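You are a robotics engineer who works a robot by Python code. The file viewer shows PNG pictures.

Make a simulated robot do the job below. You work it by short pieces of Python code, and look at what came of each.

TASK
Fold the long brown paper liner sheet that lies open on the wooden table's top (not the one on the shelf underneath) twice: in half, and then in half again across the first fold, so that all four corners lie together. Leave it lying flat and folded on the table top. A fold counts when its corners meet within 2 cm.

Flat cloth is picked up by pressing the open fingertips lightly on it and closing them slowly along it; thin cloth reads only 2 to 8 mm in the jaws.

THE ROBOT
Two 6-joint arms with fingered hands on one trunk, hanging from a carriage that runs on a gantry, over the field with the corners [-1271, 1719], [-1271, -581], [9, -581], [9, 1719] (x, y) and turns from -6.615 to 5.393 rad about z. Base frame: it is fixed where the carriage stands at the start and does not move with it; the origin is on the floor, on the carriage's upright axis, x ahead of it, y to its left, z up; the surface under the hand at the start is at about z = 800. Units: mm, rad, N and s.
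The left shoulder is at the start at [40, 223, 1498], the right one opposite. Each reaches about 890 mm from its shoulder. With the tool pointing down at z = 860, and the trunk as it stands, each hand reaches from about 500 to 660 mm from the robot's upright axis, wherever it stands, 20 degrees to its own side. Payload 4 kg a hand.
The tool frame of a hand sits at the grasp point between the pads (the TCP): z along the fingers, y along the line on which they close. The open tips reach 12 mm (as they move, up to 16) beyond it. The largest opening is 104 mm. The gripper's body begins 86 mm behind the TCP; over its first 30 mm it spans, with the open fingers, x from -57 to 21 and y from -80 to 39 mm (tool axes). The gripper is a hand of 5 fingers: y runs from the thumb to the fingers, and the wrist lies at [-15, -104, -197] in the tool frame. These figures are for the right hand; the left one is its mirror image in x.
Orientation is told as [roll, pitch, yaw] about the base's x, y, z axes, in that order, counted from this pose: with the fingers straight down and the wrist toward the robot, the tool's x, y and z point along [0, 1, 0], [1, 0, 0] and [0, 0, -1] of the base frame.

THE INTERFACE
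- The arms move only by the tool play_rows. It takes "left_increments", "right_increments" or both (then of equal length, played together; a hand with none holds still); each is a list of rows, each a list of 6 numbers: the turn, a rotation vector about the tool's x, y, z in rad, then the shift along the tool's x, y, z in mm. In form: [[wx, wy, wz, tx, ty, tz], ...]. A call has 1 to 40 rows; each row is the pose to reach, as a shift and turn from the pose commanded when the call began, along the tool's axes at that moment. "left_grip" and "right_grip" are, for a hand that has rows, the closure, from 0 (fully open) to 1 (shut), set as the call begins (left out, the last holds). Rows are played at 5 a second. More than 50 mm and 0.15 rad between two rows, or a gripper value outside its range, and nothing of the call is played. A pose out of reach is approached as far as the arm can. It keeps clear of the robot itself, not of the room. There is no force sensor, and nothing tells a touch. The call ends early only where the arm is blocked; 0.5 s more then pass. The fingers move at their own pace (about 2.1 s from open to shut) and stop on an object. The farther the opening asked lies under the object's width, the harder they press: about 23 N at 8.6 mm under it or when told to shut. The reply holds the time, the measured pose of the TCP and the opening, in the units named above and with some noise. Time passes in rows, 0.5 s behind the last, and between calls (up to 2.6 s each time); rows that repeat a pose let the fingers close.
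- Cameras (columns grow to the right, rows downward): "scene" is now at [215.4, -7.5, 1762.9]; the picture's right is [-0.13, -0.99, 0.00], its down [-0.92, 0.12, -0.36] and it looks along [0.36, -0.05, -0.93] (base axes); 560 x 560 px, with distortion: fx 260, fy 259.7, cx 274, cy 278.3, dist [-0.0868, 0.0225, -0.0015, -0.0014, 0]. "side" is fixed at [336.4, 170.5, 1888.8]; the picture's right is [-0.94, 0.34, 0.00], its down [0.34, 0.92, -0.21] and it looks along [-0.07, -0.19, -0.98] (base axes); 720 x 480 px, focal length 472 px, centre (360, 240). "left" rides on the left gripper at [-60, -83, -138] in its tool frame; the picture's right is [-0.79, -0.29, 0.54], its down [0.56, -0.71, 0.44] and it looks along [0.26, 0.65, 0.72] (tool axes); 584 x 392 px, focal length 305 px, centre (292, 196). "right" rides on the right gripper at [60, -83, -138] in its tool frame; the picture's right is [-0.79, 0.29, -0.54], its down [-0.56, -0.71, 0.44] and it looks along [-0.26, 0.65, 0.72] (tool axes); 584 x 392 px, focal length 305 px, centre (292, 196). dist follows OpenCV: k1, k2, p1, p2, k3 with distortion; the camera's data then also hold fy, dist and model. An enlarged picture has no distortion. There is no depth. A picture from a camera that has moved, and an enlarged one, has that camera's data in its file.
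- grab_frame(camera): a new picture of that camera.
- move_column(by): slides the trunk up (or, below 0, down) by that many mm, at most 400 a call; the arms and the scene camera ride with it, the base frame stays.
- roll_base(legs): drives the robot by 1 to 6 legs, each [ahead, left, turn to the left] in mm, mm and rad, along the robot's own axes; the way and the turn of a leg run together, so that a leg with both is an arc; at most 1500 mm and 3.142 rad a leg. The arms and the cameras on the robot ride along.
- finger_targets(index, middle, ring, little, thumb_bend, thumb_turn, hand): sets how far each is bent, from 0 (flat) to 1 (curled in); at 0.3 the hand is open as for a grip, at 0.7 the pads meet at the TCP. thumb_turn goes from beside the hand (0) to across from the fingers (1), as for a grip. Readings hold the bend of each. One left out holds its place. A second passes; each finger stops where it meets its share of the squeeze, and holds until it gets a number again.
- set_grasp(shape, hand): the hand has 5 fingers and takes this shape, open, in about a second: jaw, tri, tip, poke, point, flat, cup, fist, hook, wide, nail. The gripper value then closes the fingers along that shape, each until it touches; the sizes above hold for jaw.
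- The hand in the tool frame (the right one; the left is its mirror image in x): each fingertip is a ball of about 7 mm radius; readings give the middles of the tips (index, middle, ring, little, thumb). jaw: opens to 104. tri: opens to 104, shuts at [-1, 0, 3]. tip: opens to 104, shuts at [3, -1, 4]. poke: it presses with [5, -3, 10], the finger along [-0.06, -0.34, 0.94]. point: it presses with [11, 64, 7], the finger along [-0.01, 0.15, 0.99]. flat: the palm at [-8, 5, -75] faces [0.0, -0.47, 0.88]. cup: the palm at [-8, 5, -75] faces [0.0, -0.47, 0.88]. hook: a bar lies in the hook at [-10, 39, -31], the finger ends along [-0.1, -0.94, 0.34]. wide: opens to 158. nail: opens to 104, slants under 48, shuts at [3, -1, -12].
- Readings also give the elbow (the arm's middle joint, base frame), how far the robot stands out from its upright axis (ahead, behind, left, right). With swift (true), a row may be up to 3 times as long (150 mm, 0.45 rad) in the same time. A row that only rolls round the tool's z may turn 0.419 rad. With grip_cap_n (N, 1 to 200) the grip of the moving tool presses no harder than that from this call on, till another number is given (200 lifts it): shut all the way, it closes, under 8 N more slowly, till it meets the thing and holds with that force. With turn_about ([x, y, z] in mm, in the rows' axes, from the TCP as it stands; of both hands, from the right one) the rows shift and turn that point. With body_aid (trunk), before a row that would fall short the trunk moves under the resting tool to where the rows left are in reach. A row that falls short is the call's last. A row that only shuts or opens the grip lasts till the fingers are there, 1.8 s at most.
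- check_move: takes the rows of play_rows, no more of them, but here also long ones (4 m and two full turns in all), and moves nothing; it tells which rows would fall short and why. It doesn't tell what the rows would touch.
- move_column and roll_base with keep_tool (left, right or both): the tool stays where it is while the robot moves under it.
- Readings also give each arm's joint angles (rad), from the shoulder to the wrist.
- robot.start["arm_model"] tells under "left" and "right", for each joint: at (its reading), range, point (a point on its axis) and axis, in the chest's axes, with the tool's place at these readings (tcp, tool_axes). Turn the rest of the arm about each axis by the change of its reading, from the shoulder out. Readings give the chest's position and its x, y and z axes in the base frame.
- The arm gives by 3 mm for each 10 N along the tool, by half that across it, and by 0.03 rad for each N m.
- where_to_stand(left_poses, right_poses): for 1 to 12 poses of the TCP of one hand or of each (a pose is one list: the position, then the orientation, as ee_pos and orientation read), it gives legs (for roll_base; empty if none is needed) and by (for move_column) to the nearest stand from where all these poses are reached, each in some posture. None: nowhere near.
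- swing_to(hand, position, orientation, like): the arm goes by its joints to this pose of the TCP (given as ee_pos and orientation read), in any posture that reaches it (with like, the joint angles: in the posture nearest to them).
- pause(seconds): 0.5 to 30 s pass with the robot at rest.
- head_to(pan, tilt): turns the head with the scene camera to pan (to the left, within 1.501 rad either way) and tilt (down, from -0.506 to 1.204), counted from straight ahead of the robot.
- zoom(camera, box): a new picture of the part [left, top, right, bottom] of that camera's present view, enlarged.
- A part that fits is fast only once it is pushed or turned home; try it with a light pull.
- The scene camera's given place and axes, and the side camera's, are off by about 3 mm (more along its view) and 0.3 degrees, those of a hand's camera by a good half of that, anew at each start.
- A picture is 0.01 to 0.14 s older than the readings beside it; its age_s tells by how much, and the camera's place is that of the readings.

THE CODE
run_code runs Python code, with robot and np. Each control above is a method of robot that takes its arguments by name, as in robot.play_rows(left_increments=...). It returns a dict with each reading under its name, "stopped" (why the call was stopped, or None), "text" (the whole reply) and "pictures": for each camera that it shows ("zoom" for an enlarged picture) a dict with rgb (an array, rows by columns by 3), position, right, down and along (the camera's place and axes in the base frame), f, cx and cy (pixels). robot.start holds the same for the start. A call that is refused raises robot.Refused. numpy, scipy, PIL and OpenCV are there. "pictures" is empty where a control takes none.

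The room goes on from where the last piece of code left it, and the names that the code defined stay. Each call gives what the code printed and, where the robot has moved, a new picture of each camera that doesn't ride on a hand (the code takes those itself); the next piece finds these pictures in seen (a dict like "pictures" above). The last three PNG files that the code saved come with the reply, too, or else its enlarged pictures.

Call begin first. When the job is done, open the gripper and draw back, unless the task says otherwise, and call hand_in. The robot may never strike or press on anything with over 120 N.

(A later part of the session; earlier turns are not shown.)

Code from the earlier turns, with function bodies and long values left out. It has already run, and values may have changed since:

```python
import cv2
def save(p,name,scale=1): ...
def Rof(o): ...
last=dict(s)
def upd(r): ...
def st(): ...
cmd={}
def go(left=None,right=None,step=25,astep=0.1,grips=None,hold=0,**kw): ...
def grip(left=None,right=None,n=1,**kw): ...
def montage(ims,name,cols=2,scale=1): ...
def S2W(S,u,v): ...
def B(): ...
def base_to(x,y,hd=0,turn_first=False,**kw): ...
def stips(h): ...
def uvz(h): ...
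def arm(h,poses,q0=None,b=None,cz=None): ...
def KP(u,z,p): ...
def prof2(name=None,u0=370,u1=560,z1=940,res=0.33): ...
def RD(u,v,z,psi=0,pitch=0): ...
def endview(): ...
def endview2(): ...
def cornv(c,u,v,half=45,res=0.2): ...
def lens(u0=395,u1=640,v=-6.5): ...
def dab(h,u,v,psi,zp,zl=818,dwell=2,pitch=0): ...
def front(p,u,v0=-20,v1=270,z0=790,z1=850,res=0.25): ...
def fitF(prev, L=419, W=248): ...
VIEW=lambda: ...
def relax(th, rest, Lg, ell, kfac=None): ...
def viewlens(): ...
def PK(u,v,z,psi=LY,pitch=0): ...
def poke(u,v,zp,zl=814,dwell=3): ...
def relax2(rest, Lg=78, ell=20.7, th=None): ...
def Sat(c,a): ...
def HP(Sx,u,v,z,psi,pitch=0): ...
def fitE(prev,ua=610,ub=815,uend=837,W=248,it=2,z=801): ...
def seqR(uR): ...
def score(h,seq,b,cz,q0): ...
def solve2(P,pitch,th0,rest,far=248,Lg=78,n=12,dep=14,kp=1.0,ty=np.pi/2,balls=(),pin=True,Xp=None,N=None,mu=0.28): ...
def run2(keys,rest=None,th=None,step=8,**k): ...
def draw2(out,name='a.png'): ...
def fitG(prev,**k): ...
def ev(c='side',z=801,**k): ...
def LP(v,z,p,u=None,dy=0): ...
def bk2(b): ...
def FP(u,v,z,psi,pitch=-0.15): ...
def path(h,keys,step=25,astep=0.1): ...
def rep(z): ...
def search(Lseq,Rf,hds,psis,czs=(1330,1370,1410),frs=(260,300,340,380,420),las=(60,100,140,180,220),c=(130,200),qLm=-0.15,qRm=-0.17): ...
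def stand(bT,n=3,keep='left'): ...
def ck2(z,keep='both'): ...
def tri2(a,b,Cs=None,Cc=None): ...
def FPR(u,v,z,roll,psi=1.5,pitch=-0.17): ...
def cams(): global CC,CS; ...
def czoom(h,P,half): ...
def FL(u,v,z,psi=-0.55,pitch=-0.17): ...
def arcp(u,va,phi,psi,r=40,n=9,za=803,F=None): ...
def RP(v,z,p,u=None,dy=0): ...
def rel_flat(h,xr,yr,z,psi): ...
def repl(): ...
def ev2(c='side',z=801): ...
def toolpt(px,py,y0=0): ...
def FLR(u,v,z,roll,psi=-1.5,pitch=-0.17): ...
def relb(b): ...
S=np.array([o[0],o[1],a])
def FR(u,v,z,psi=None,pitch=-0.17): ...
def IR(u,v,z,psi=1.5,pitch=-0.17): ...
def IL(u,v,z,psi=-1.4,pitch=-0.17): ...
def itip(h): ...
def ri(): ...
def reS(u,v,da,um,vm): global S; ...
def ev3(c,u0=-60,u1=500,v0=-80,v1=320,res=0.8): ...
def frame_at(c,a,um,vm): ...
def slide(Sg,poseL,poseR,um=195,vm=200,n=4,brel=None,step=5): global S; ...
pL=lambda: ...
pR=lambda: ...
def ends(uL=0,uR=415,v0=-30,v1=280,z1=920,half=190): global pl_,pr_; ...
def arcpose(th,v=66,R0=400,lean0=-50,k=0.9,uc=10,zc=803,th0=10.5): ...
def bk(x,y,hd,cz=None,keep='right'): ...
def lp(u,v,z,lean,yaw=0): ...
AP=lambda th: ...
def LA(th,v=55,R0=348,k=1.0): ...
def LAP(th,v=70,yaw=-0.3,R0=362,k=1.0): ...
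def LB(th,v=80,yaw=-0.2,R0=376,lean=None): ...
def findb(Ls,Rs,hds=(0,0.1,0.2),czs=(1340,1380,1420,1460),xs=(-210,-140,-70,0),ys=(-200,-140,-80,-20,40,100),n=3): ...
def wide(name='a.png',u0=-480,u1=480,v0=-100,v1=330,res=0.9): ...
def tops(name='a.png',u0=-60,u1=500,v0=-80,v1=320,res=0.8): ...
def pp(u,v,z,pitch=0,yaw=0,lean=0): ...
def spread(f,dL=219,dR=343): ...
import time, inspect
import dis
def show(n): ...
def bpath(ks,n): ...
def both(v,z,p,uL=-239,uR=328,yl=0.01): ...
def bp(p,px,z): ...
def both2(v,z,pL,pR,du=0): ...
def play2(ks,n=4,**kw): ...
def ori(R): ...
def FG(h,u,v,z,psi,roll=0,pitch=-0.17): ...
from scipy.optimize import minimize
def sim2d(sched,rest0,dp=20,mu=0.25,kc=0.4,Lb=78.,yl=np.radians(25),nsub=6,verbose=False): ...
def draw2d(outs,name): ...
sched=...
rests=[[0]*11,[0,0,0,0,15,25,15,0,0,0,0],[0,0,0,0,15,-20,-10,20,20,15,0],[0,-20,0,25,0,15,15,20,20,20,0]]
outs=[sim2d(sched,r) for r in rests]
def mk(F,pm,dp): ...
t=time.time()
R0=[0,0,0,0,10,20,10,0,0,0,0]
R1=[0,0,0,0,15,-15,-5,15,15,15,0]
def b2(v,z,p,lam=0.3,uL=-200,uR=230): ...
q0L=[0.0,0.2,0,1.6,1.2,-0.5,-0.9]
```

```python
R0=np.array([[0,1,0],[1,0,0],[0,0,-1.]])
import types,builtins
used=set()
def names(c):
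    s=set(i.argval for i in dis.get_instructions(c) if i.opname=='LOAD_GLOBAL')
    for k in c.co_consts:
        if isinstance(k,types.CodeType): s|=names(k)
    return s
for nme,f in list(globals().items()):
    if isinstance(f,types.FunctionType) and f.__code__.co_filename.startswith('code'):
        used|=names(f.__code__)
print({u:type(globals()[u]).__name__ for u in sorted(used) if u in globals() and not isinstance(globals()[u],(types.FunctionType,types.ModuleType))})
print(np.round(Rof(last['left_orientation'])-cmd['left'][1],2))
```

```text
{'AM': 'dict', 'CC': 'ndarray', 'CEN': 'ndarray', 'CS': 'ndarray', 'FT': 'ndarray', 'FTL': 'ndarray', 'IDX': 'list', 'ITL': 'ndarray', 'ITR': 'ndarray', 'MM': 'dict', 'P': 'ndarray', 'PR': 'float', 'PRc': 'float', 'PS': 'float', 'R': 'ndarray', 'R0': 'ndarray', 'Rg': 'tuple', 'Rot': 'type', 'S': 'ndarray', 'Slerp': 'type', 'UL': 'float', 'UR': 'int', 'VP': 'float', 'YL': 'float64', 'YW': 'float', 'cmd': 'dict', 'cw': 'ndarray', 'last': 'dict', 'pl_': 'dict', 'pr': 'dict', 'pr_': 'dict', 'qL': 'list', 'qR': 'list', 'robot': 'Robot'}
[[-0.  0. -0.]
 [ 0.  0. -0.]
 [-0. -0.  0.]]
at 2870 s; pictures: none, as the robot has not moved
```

```python
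q0L=[0.0,0.2,0,1.6,1.2,-0.5,-0.9]
np.set_printoptions(linewidth=200,suppress=True)
for lam in (0.25,0.45):
  for nm,ks,bs in (('pinch',[(-40,880,-0.8),(20,850,-0.8),(20,930,-0.3),(20,985,0.3)],[((-250,55,0),1420),((-180,55,0),1480)]),
                 ('carry',[(20,985,0.3),(40,960,0.8),(70,920,1.15),(110,880,1.25),(150,845,1.2),(160,812,0.85)],[((-60,55,0),1480),((0,55,0),1480),((0,55,0),1540),((0,55,0),1420)])):
    for b,cz in bs:
        print(lam,nm,b,cz); print(np.round(arm('left',[b2(*k,lam)[0] for k in ks],q0=q0L if nm=='pinch' else [0,0.2,0,1.8,0.3,-1.4,0],b=b,cz=cz),2)[:,[0,1,2,3,4,6,7,8]])
```

```text
0.25 pinch (-250, 55, 0) 1420
[[ 0.    0.07  0.38 -0.28  0.26  1.59  2.48 -0.25]
 [ 0.    0.12  0.36 -0.07  0.21  1.29  2.51 -0.35]
 [ 0.    0.4   0.39 -0.05 -0.02  1.78  0.27 -0.79]
 [ 0.    0.46  0.36  0.33 -0.02  1.68  0.18 -1.64]]
0.25 pinch (-180, 55, 0) 1480
[[ 0.    0.26 -0.01 -0.34  0.25  1.33  2.87 -0.53]
 [ 0.    0.22  0.06 -0.11  0.21  1.03  2.8  -0.61]
 [ 0.    0.35  0.39 -0.23 -0.01  1.78  0.34 -0.61]
 [ 0.    0.43  0.38  0.09 -0.02  1.8   0.18 -1.53]]
0.25 carry (-60, 55, 0) 1480
[[ 0.    0.32  0.37 -0.26 -0.03  2.15  0.17 -1.53]
 [ 0.    0.43  0.08  0.09 -0.02  1.7   0.19 -1.92]
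 [ 0.    0.28  0.1   0.43 -0.01  1.    0.2  -1.91]
 [ 0.1   0.04  0.32  0.7  -0.01  0.4   0.19 -1.68]
 [ 0.24  0.04  0.36  0.7  -0.01  0.4   0.18 -1.63]
 [ 0.1   0.05  0.36  0.65 -0.01  0.4   0.19 -1.24]]
0.25 carry (0, 55, 0) 1480
[[ 0.    0.28  0.24 -0.44 -0.04  2.28  0.17 -1.48]
 [ 0.    0.36  0.06 -0.08 -0.02  1.89  0.19 -1.94]
 [ 0.    0.39  0.    0.22 -0.01  1.31  0.21 -2.  ]
 [ 0.    0.16  0.25  0.52 -0.01  0.65  0.2  -1.76]
 [ 0.1   0.05  0.02  0.81 -0.01  0.05  0.19 -1.4 ]
 [ 0.    0.15 -0.23  0.88 -0.01 -0.19  0.25 -0.89]]
0.25 carry (0, 55, 0) 1540
[[ 0.    0.36  0.37 -0.45 -0.03  2.09  0.19 -1.29]
 [ 0.    0.45  0.26 -0.08 -0.02  1.69  0.18 -1.75]
 [ 0.    0.29  0.23  0.28 -0.01  1.01  0.2  -1.78]
 [ 0.09  0.04  0.38  0.57 -0.01  0.41  0.19 -1.57]
 [ 0.23  0.04  0.38  0.58 -0.01  0.41  0.17 -1.52]
 [ 0.1   0.04  0.38  0.52 -0.01  0.41  0.2  -1.13]]
0.25 carry (0, 55, 0) 1420
[[ 0.    0.21  0.07 -0.39 -0.05  2.45  0.17 -1.7 ]
 [ 0.    0.27 -0.13 -0.04 -0.02  2.05  0.21 -2.14]
 [ 0.    0.41 -0.19  0.2  -0.01  1.53  0.23 -2.2 ]
 [ 0.    0.3  -0.03  0.41 -0.01  1.05  0.22 -2.04]
 [ 0.    0.14  0.25  0.61 -0.01  0.61  0.2  -1.76]
 [ 0.    0.32  0.39  0.35 -0.01  1.06  0.19 -1.59]]
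0.45 pinch (-250, 55, 0) 1420
[[ 0.    0.15  0.47 -0.23  0.31  1.5   2.4  -0.43]
 [ 0.    0.17  0.46  0.    0.26  1.17  2.4  -0.55]
 [ 0.    0.35  0.52 -0.04  0.11  1.76  0.61 -0.78]
 [ 0.    0.46  0.42  0.3   0.1   1.69  0.45 -1.59]]
0.45 pinch (-180, 55, 0) 1480
[[ 0.    0.25  0.18 -0.28  0.3   1.26  2.68 -0.67]
 [ 0.    0.19  0.23 -0.03  0.25  0.9   2.63 -0.79]
 [ 0.    0.29  0.53 -0.22  0.13  1.76  0.73 -0.62]
 [ 0.    0.43  0.51  0.06  0.11  1.8   0.46 -1.46]]
0.45 carry (-60, 55, 0) 1480
[[ 0.    0.32  0.37 -0.3   0.16  2.15  0.48 -1.42]
 [ 0.    0.42  0.14  0.05  0.1   1.74  0.48 -1.86]
 [ 0.    0.29  0.11  0.38  0.06  1.07  0.42 -1.9 ]
 [ 0.08  0.03  0.31  0.66  0.05  0.47  0.36 -1.69]
 [ 0.23  0.03  0.36  0.66  0.04  0.47  0.34 -1.64]
 [ 0.1   0.03  0.44  0.61  0.05  0.47  0.39 -1.27]]
0.45 carry (0, 55, 0) 1480
[[ 0.    0.28  0.24 -0.5   0.2   2.27  0.49 -1.33]
 [ 0.    0.36  0.15 -0.13  0.13  1.92  0.5  -1.86]
 [ 0.    0.38  0.03  0.17  0.08  1.37  0.45 -1.97]
 [ 0.    0.18  0.23  0.46  0.06  0.76  0.39 -1.78]
 [ 0.09  0.07  0.12  0.75  0.05  0.16  0.36 -1.44]
 [ 0.    0.14 -0.16  0.84  0.06 -0.12  0.48 -0.95]]
0.45 carry (0, 55, 0) 1540
[[ 0.    0.36  0.43 -0.48  0.15  2.08  0.48 -1.19]
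 [ 0.    0.45  0.31 -0.12  0.1   1.72  0.46 -1.69]
 [ 0.    0.29  0.24  0.24  0.06  1.07  0.41 -1.76]
 [ 0.08  0.03  0.43  0.54  0.05  0.47  0.36 -1.58]
 [ 0.22  0.03  0.44  0.54  0.04  0.47  0.34 -1.53]
 [ 0.11  0.03  0.44  0.49  0.05  0.47  0.4  -1.16]]
0.45 carry (0, 55, 0) 1420
[[ 0.    0.2   0.06 -0.49  0.27  2.45  0.52 -1.47]
 [ 0.    0.27 -0.01 -0.11  0.16  2.1   0.58 -2.02]
 [ 0.    0.39 -0.15  0.15  0.09  1.6   0.53 -2.16]
 [ 0.    0.3  -0.02  0.36  0.07  1.14  0.44 -2.03]
 [ 0.    0.17  0.23  0.55  0.05  0.72  0.39 -1.78]
 [ 0.    0.31  0.43  0.32  0.06  1.09  0.41 -1.58]]
at 2870 s; pictures: none, as the robot has not moved
```

```python
LAM=0.45
def b2(v,z,p,uL=-200,uR=230): return pp(uL,v,z,p,0,-LAM),pp(uR,v,z,p,0,LAM)
go(left=rel_flat('left',480,200,1010,-0.6),right=rel_flat('right',470,-200,1030,0.7),step=30)
base_to(-260,55,0); print(B(),last['chest position'])
for h in ('left','right'): upd(robot.set_grasp(shape='tri',hand=h))
L,R=b2(-70,960,-0.6)
go(left=L,right=R,step=25,grips={'left':0.45,'right':0.45},grip_cap_n=7)
st(); wide(u0=-480,u1=520,v0=-100,v1=310)
montage([czoom('left',np.r_[S2W(S,-200,10),830],200),czoom('right',np.r_[S2W(S,230,-20),810],200)],'b.png')
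```

```text
[-259.5, 53.1, -0.012] [-257.4, 54.5, 1410.4]
left [182.7, 270.8, 959.4] [-0.448, -0.595, 0.002] w 57.9 q [-0.398, 0.199, 0.0, 2.054, 0.824, -0.426, -0.286]
right [181.7, -160.5, 960.5] [0.453, -0.6, -0.009] w 57.9 q [-0.38, 0.175, 0.0, 2.047, 0.859, -0.45, -0.337]
base [-259.5, 53.1, -0.012] chest [-257.4, 54.3, 1410.4] t 2880.4
at 2880 s; pictures: scene, side, a.png, b.png
```

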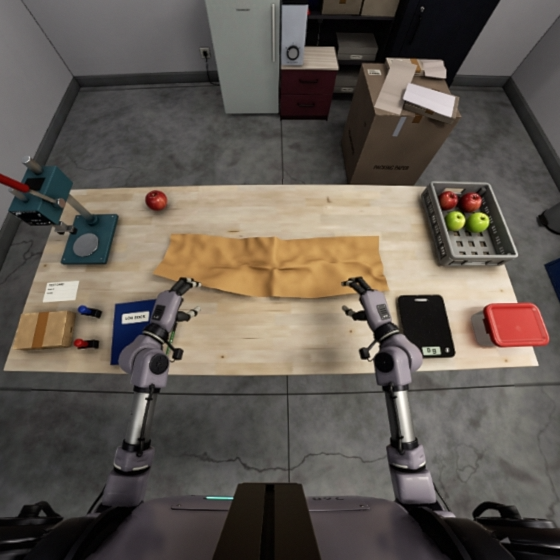

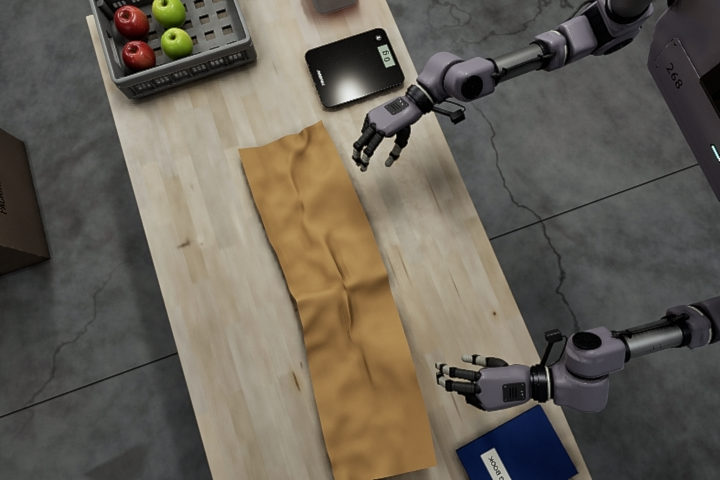

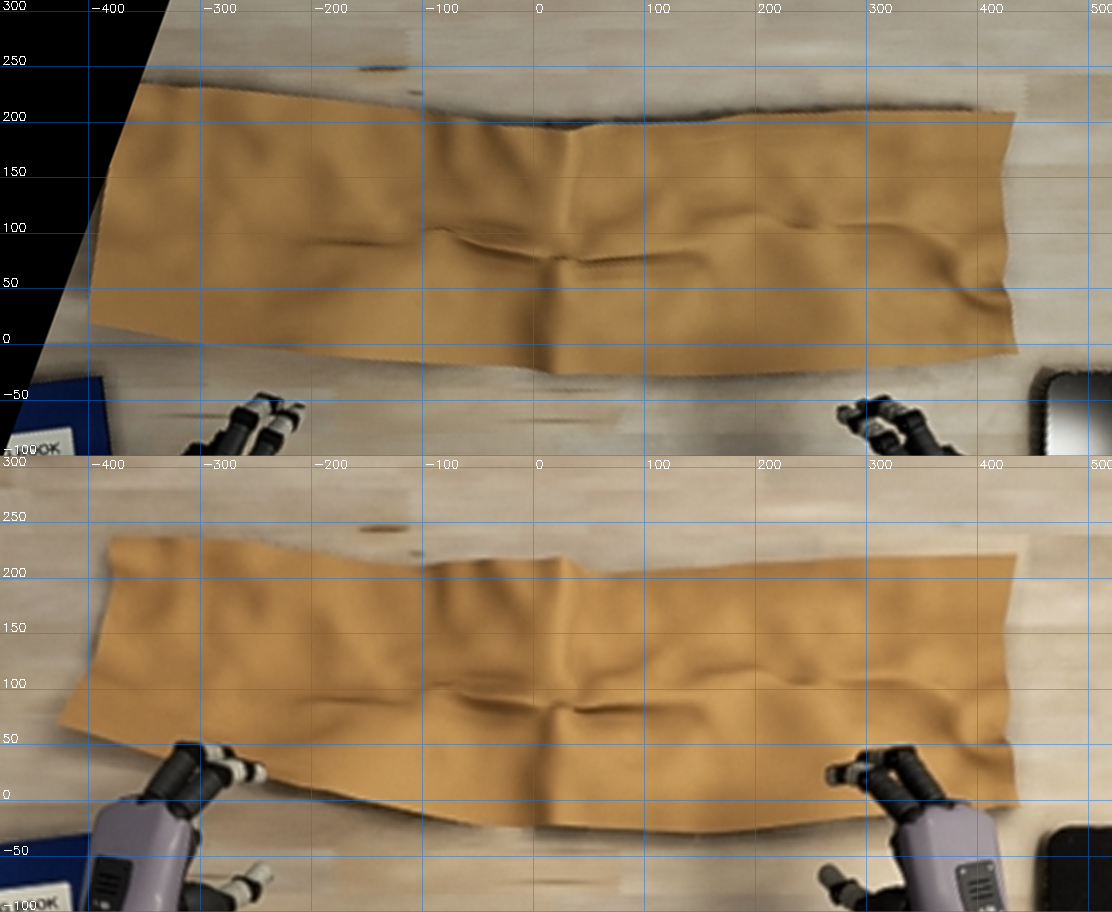

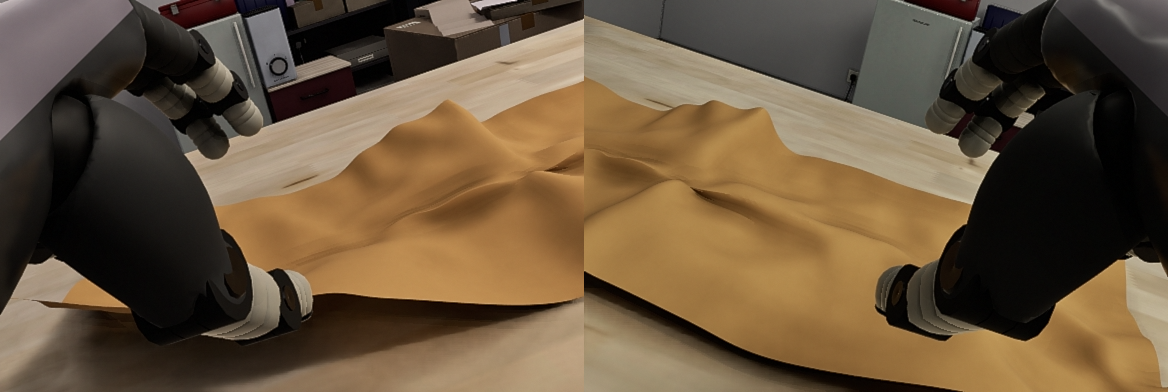

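```python
grip(left=0.55,n=1)
go(left=pp(-210,-40,872,-0.85,0,-LAM),step=20)
go(left=pp(-210,16,839,-0.85,0,-LAM),step=8)
print(stips('left'),last['left_joint angles'])
pl_=czoom('left',np.r_[S2W(S,-200,10),835],140); save(pl_,'b.png'); tops(u0=-430,u1=30,v0=-100,v1=260,res=0.66)
```

```text
[[-202.0, 37.0, 863.0], [-218.0, 43.0, 857.0], [-259.0, -17.0, 859.0], [-276.0, -19.0, 857.0], [-209.0, -3.0, 813.0]] [0.03, 0.286, 0.0, 1.065, 2.546, -0.644, -2.058]
at 2886 s; pictures: scene, side, b.png, a.png
```

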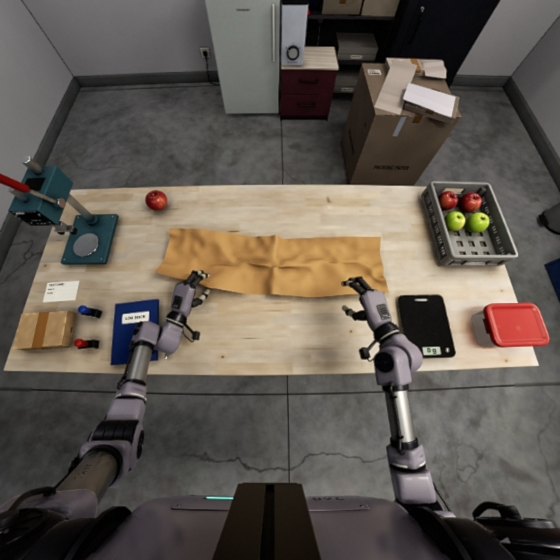

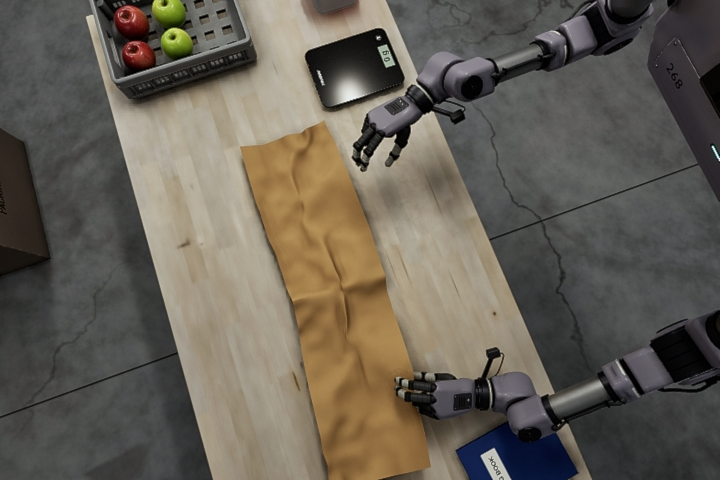

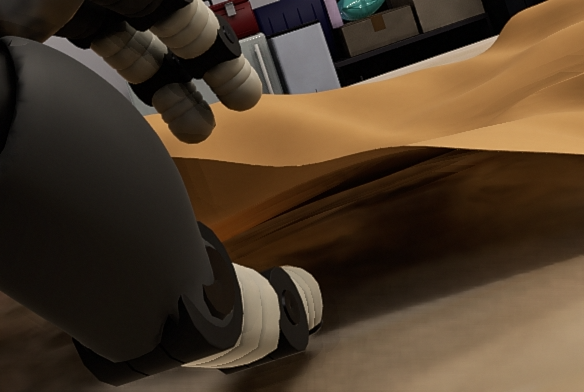

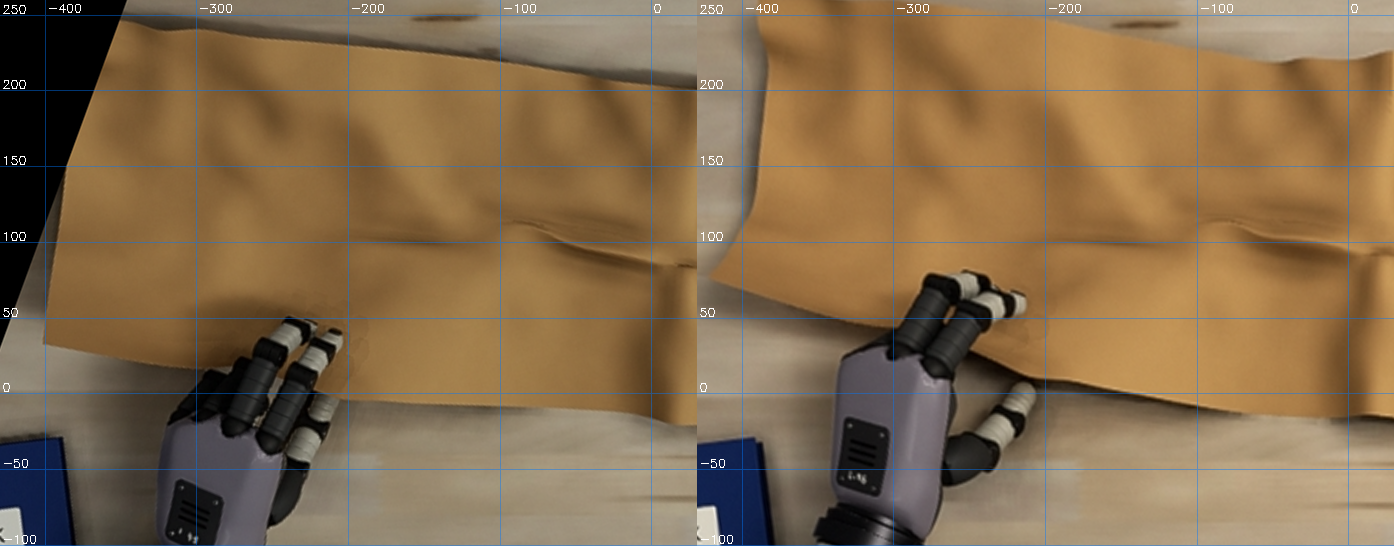

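```python
go(left=pp(-210,22,833,-0.85,0,-LAM),step=6,grips={'left':0.64})
go(left=pp(-210,31,831,-0.85,0,-LAM),step=5)
pa=czoom('left',np.r_[S2W(S,-200,20),835],140)
grip(left=1.0,n=8,grip_cap_n=7); print(last['left_gripper_width'])
go(left=pp(-210,25,860,-0.8,0,-LAM),step=8)
pb=czoom('left',np.r_[S2W(S,-200,20),855],140); montage([pa,pb],'b.png'); wide(u0=-480,u1=520,v0=-100,v1=310)
```

```text
0.0
at 2893 s; pictures: scene, side, b.png, a.png
```

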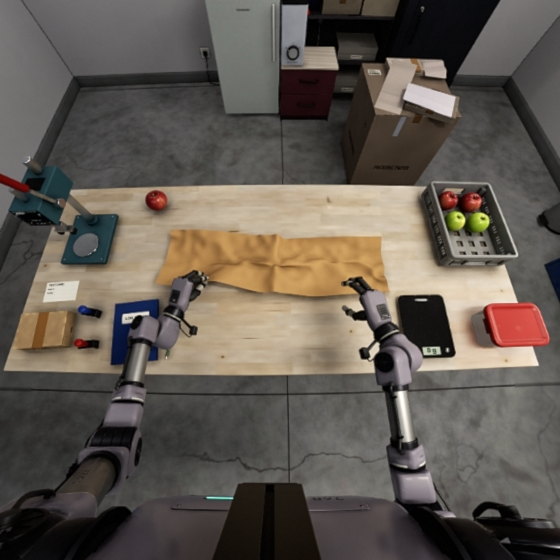

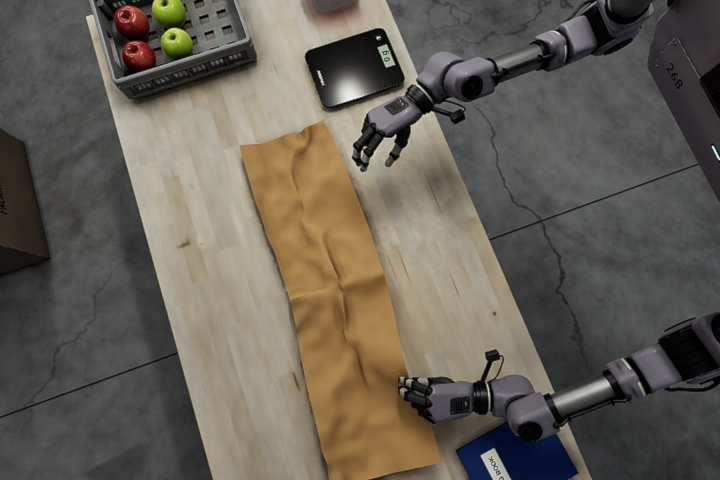

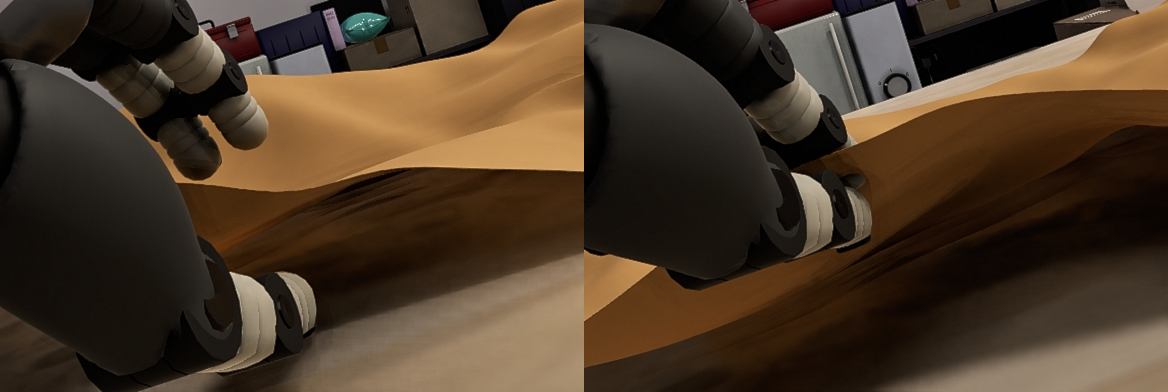

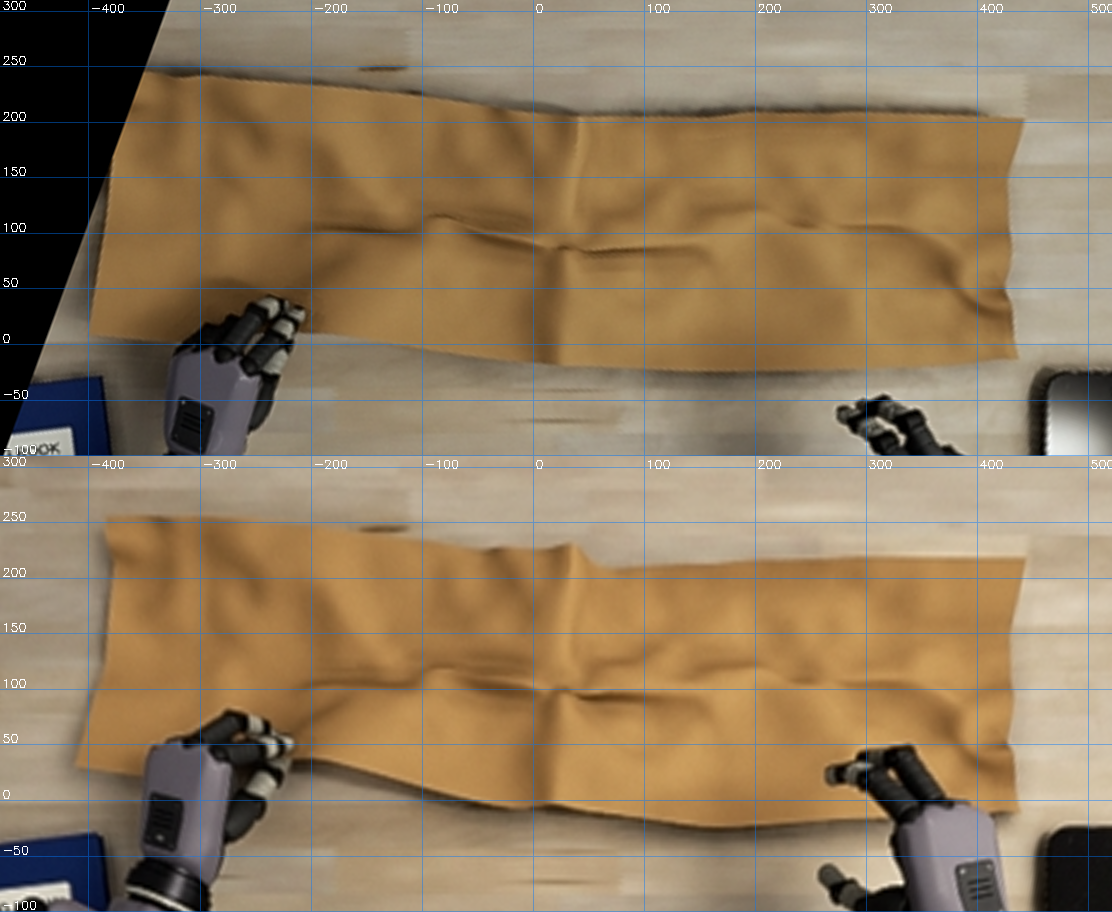

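```python
go(left=pp(-210,45,915,-0.55,0,-LAM),step=8,astep=0.05)
go(right=pp(150,-75,880,-0.85,0,LAM),step=20,grips={'right':0.6})
wide(u0=-480,u1=520,v0=-100,v1=310)
pr_=czoom('right',np.r_[S2W(S,130,-15),815],220); save(pr_,'b.png'); print(last['right_joint angles'])
```

```text
[-0.314, 0.113, 0.0, 1.623, 2.246, -0.426, -1.892]
at 2897 s; pictures: scene, side, a.png, b.png
```

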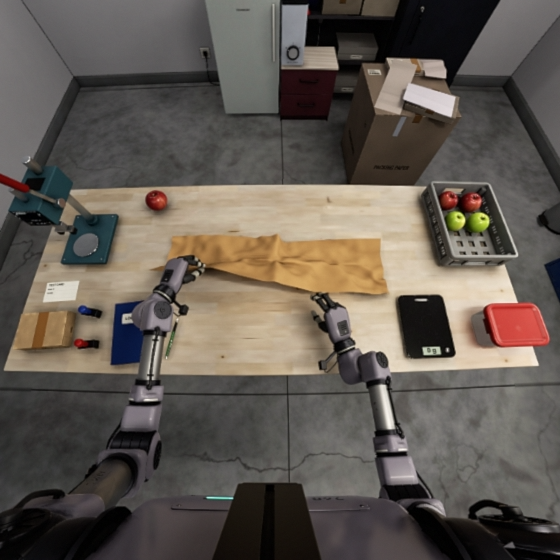

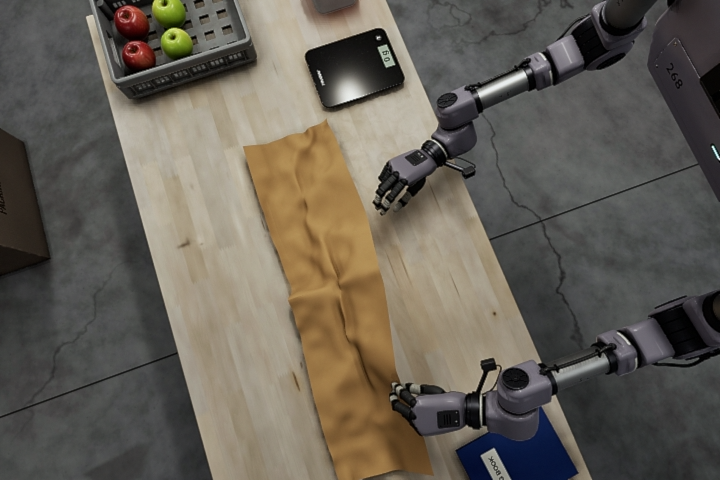

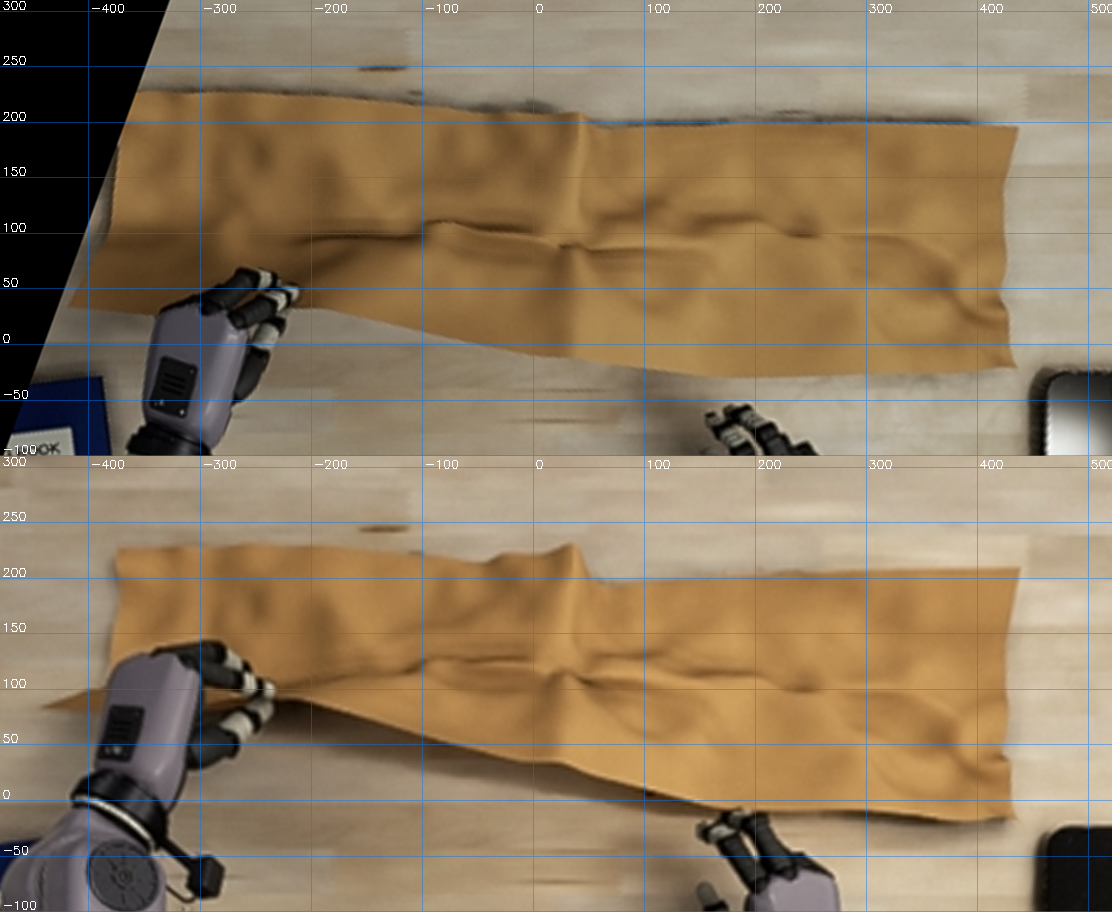

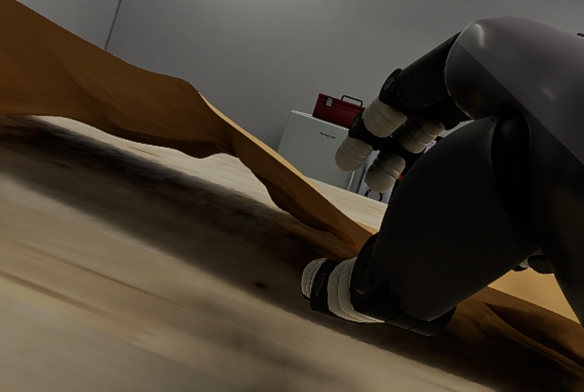

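```python
go(right=pp(242,-65,850,-0.85,0,LAM),step=20)
go(right=pp(242,-25,840,-0.85,0,LAM),step=8)
pa=czoom('right',np.r_[S2W(S,235,-15),835],140)
go(right=pp(242,2,838,-0.85,0,LAM),step=6)
pb=czoom('right',np.r_[S2W(S,235,-5),835],140); montage([pa,pb],'b.png'); tops(u0=20,u1=480,v0=-100,v1=260,res=0.66); print(stips('right'))
```

```text
[[232.0, 22.0, 858.0], [249.0, 28.0, 853.0], [288.0, -30.0, 857.0], [306.0, -32.0, 854.0], [239.0, -14.0, 814.0]]
at 2902 s; pictures: scene, side, b.png, a.png
```

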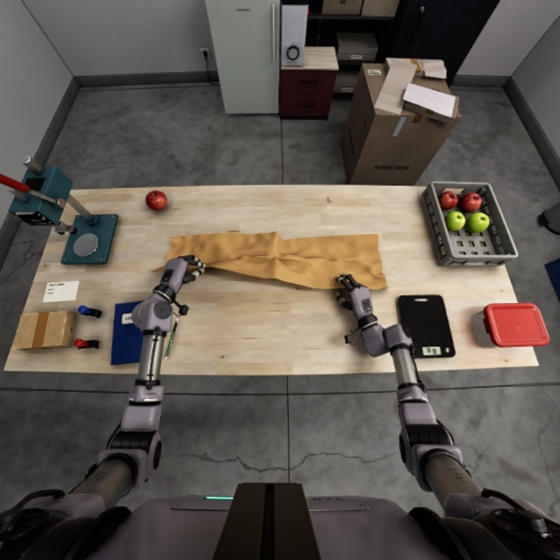

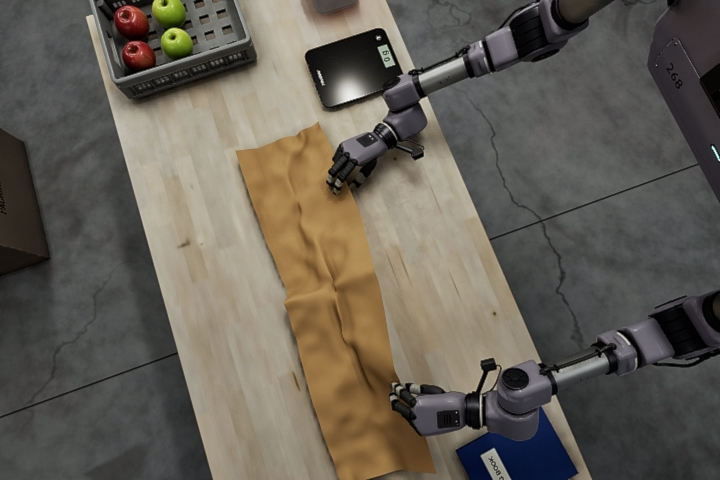

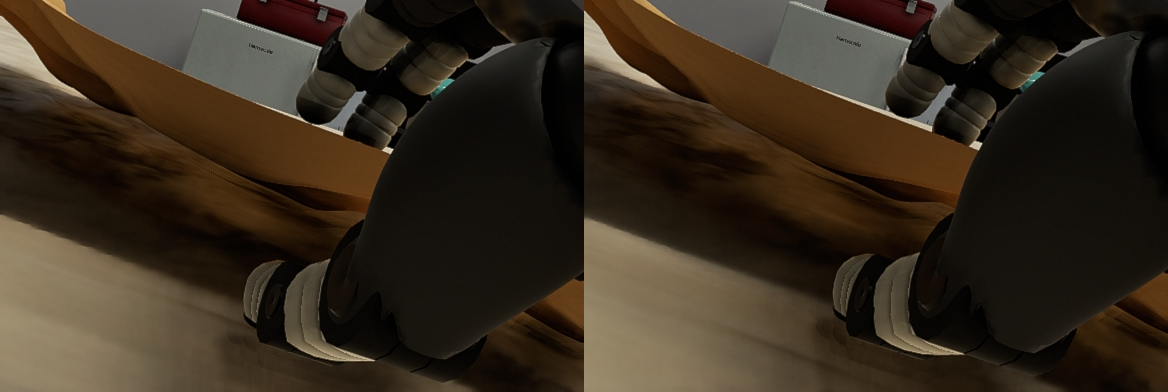

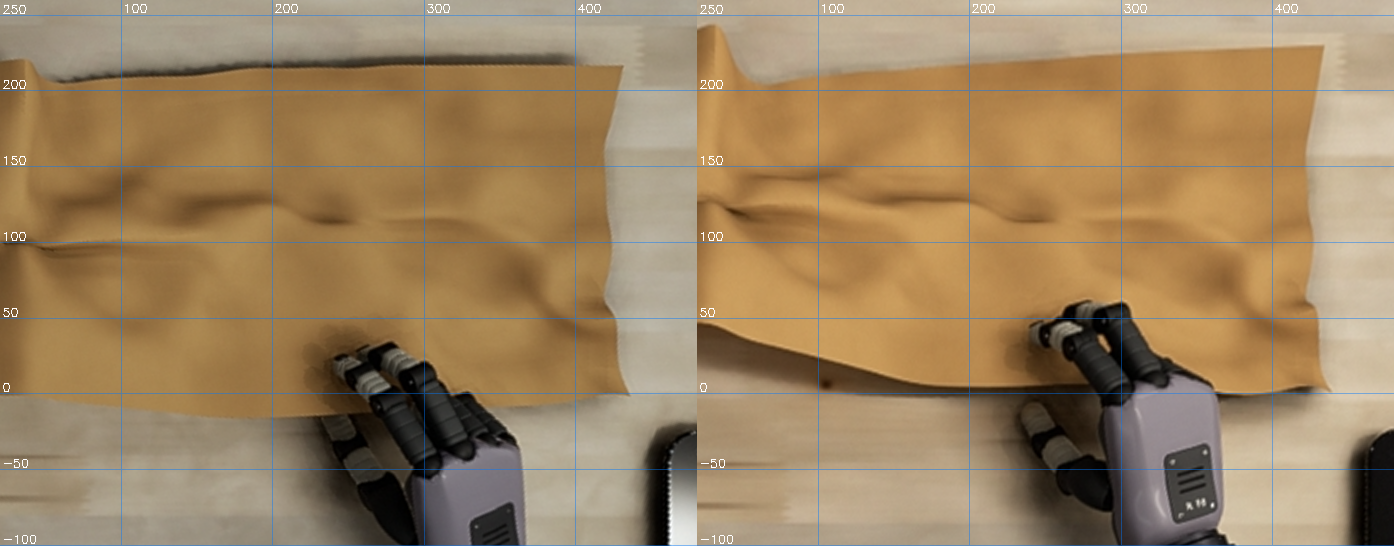

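```python
go(right=pp(242,9,842,-0.85,0,LAM),step=5)
grip(right=1.0,n=8,grip_cap_n=7); print(last['right_gripper_width'])
pa=czoom('right',np.r_[S2W(S,235,5),842],140)
PL_=np.array(uvz('left')); PR_=np.array(uvz('right')); print(np.linalg.norm(PL_-PR_))
go(right=pp(247,35,915,-0.55,0,LAM),left=pp(-210,35,915,-0.55,0,-LAM),step=8,astep=0.05)
pb=czoom('right',np.r_[S2W(S,235,35),915],200); pc=czoom('left',np.r_[S2W(S,-200,35),915],200); montage([pa,pb,pc],'b.png',cols=2); wide(u0=-480,u1=520,v0=-100,v1=310)
```

```text
0.0
459.2700730507051
at 2909 s; pictures: scene, side, b.png, a.png
```

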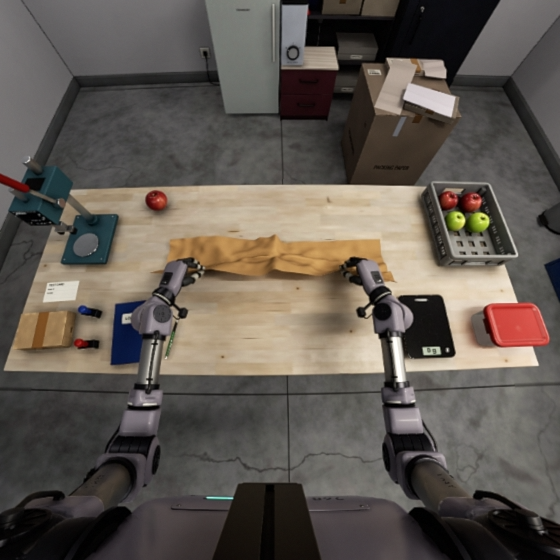

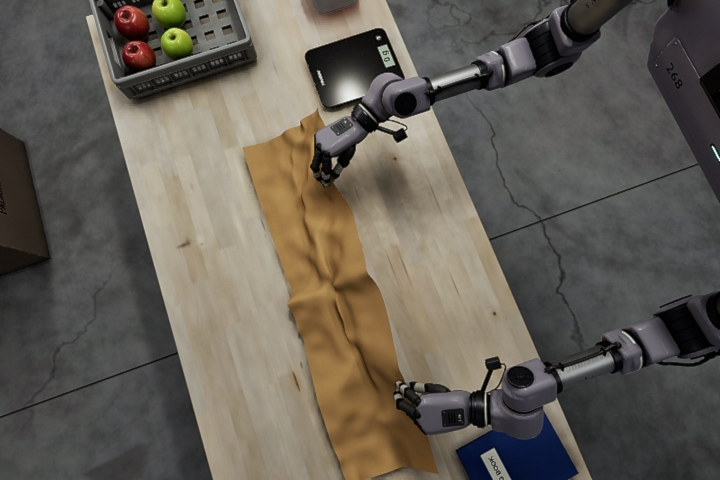

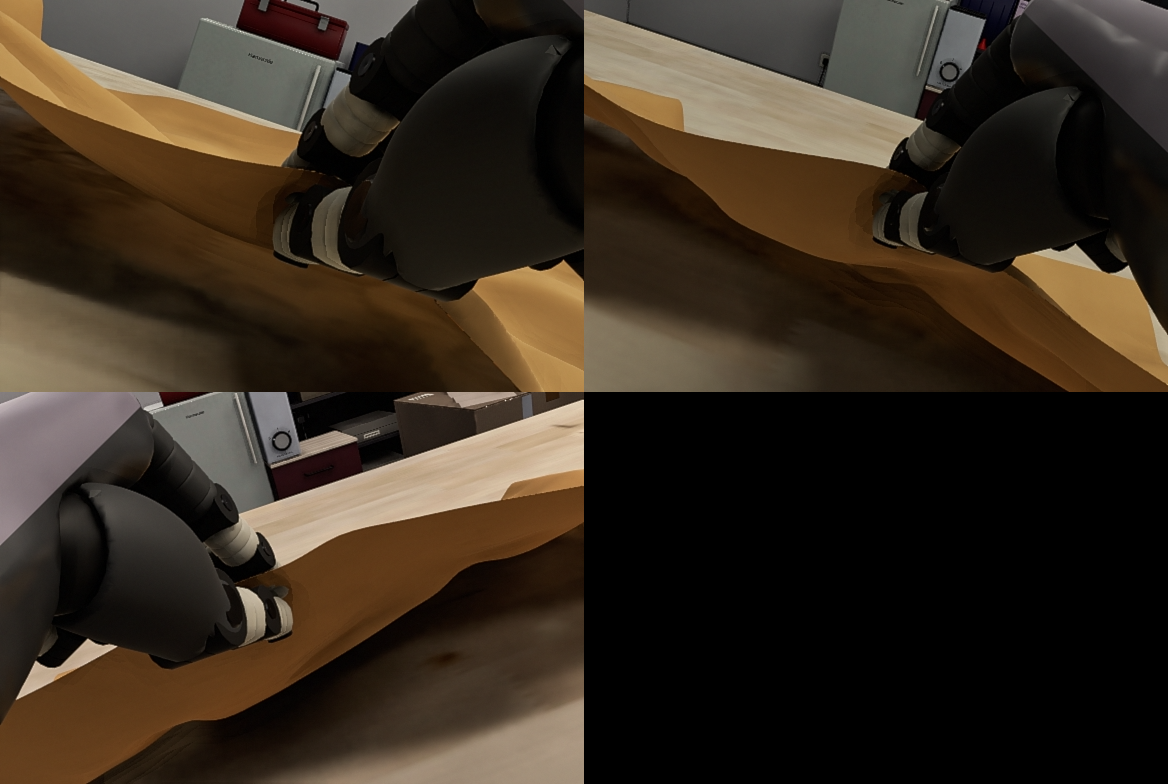

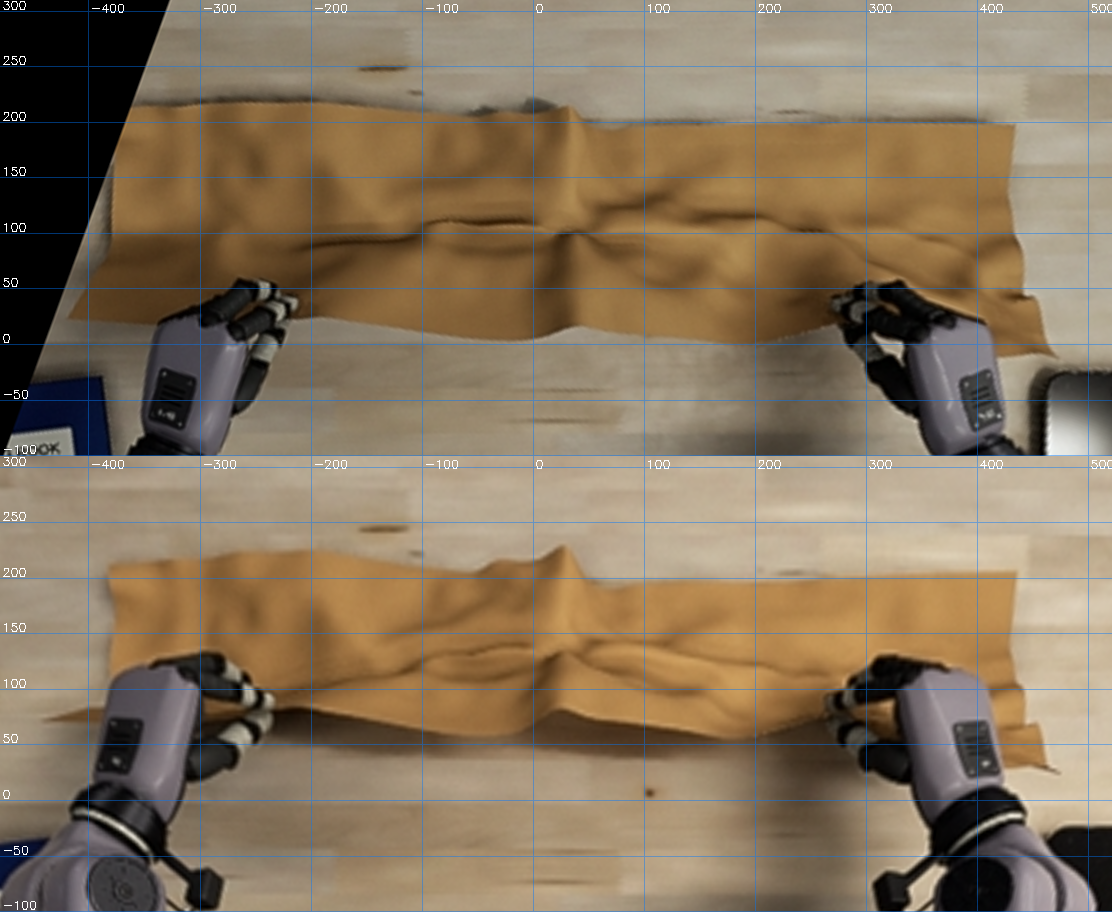

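```python
UL_,UR_=-217,254
def b2(v,z,p,dvl=0,dvr=0): return pp(UL_,v+dvl,z,p,0,-LAM),pp(UR_,v+dvr,z,p,0,LAM)
def gb(v,z,p,step=8,astep=0.05,**kw):
    L,R=b2(v,z,p,**kw); return go(left=L,right=R,step=step,astep=astep)
gb(35,918,-0.55,step=4)
gb(45,960,-0.1)
st(); wide(u0=-480,u1=520,v0=-100,v1=310)
montage([czoom('left',np.r_[S2W(S,-100,45),930],290),czoom('right',np.r_[S2W(S,140,45),930],290)],'b.png')
```

```text
left [297.3, 287.8, 961.5] [-0.453, -0.102, 0.003] w 0.0 q [0.143, 0.171, 0.0, 1.733, 0.545, -1.093, 0.141]
right [297.5, -183.4, 960.1] [0.455, -0.099, -0.006] w 0.0 q [0.162, 0.159, 0.0, 1.71, 0.553, -1.101, 0.117]
base [-259.5, 53.1, -0.012] chest [-257.5, 54.5, 1410.4] t 2913.0
at 2913 s; pictures: scene, side, a.png, b.png
```

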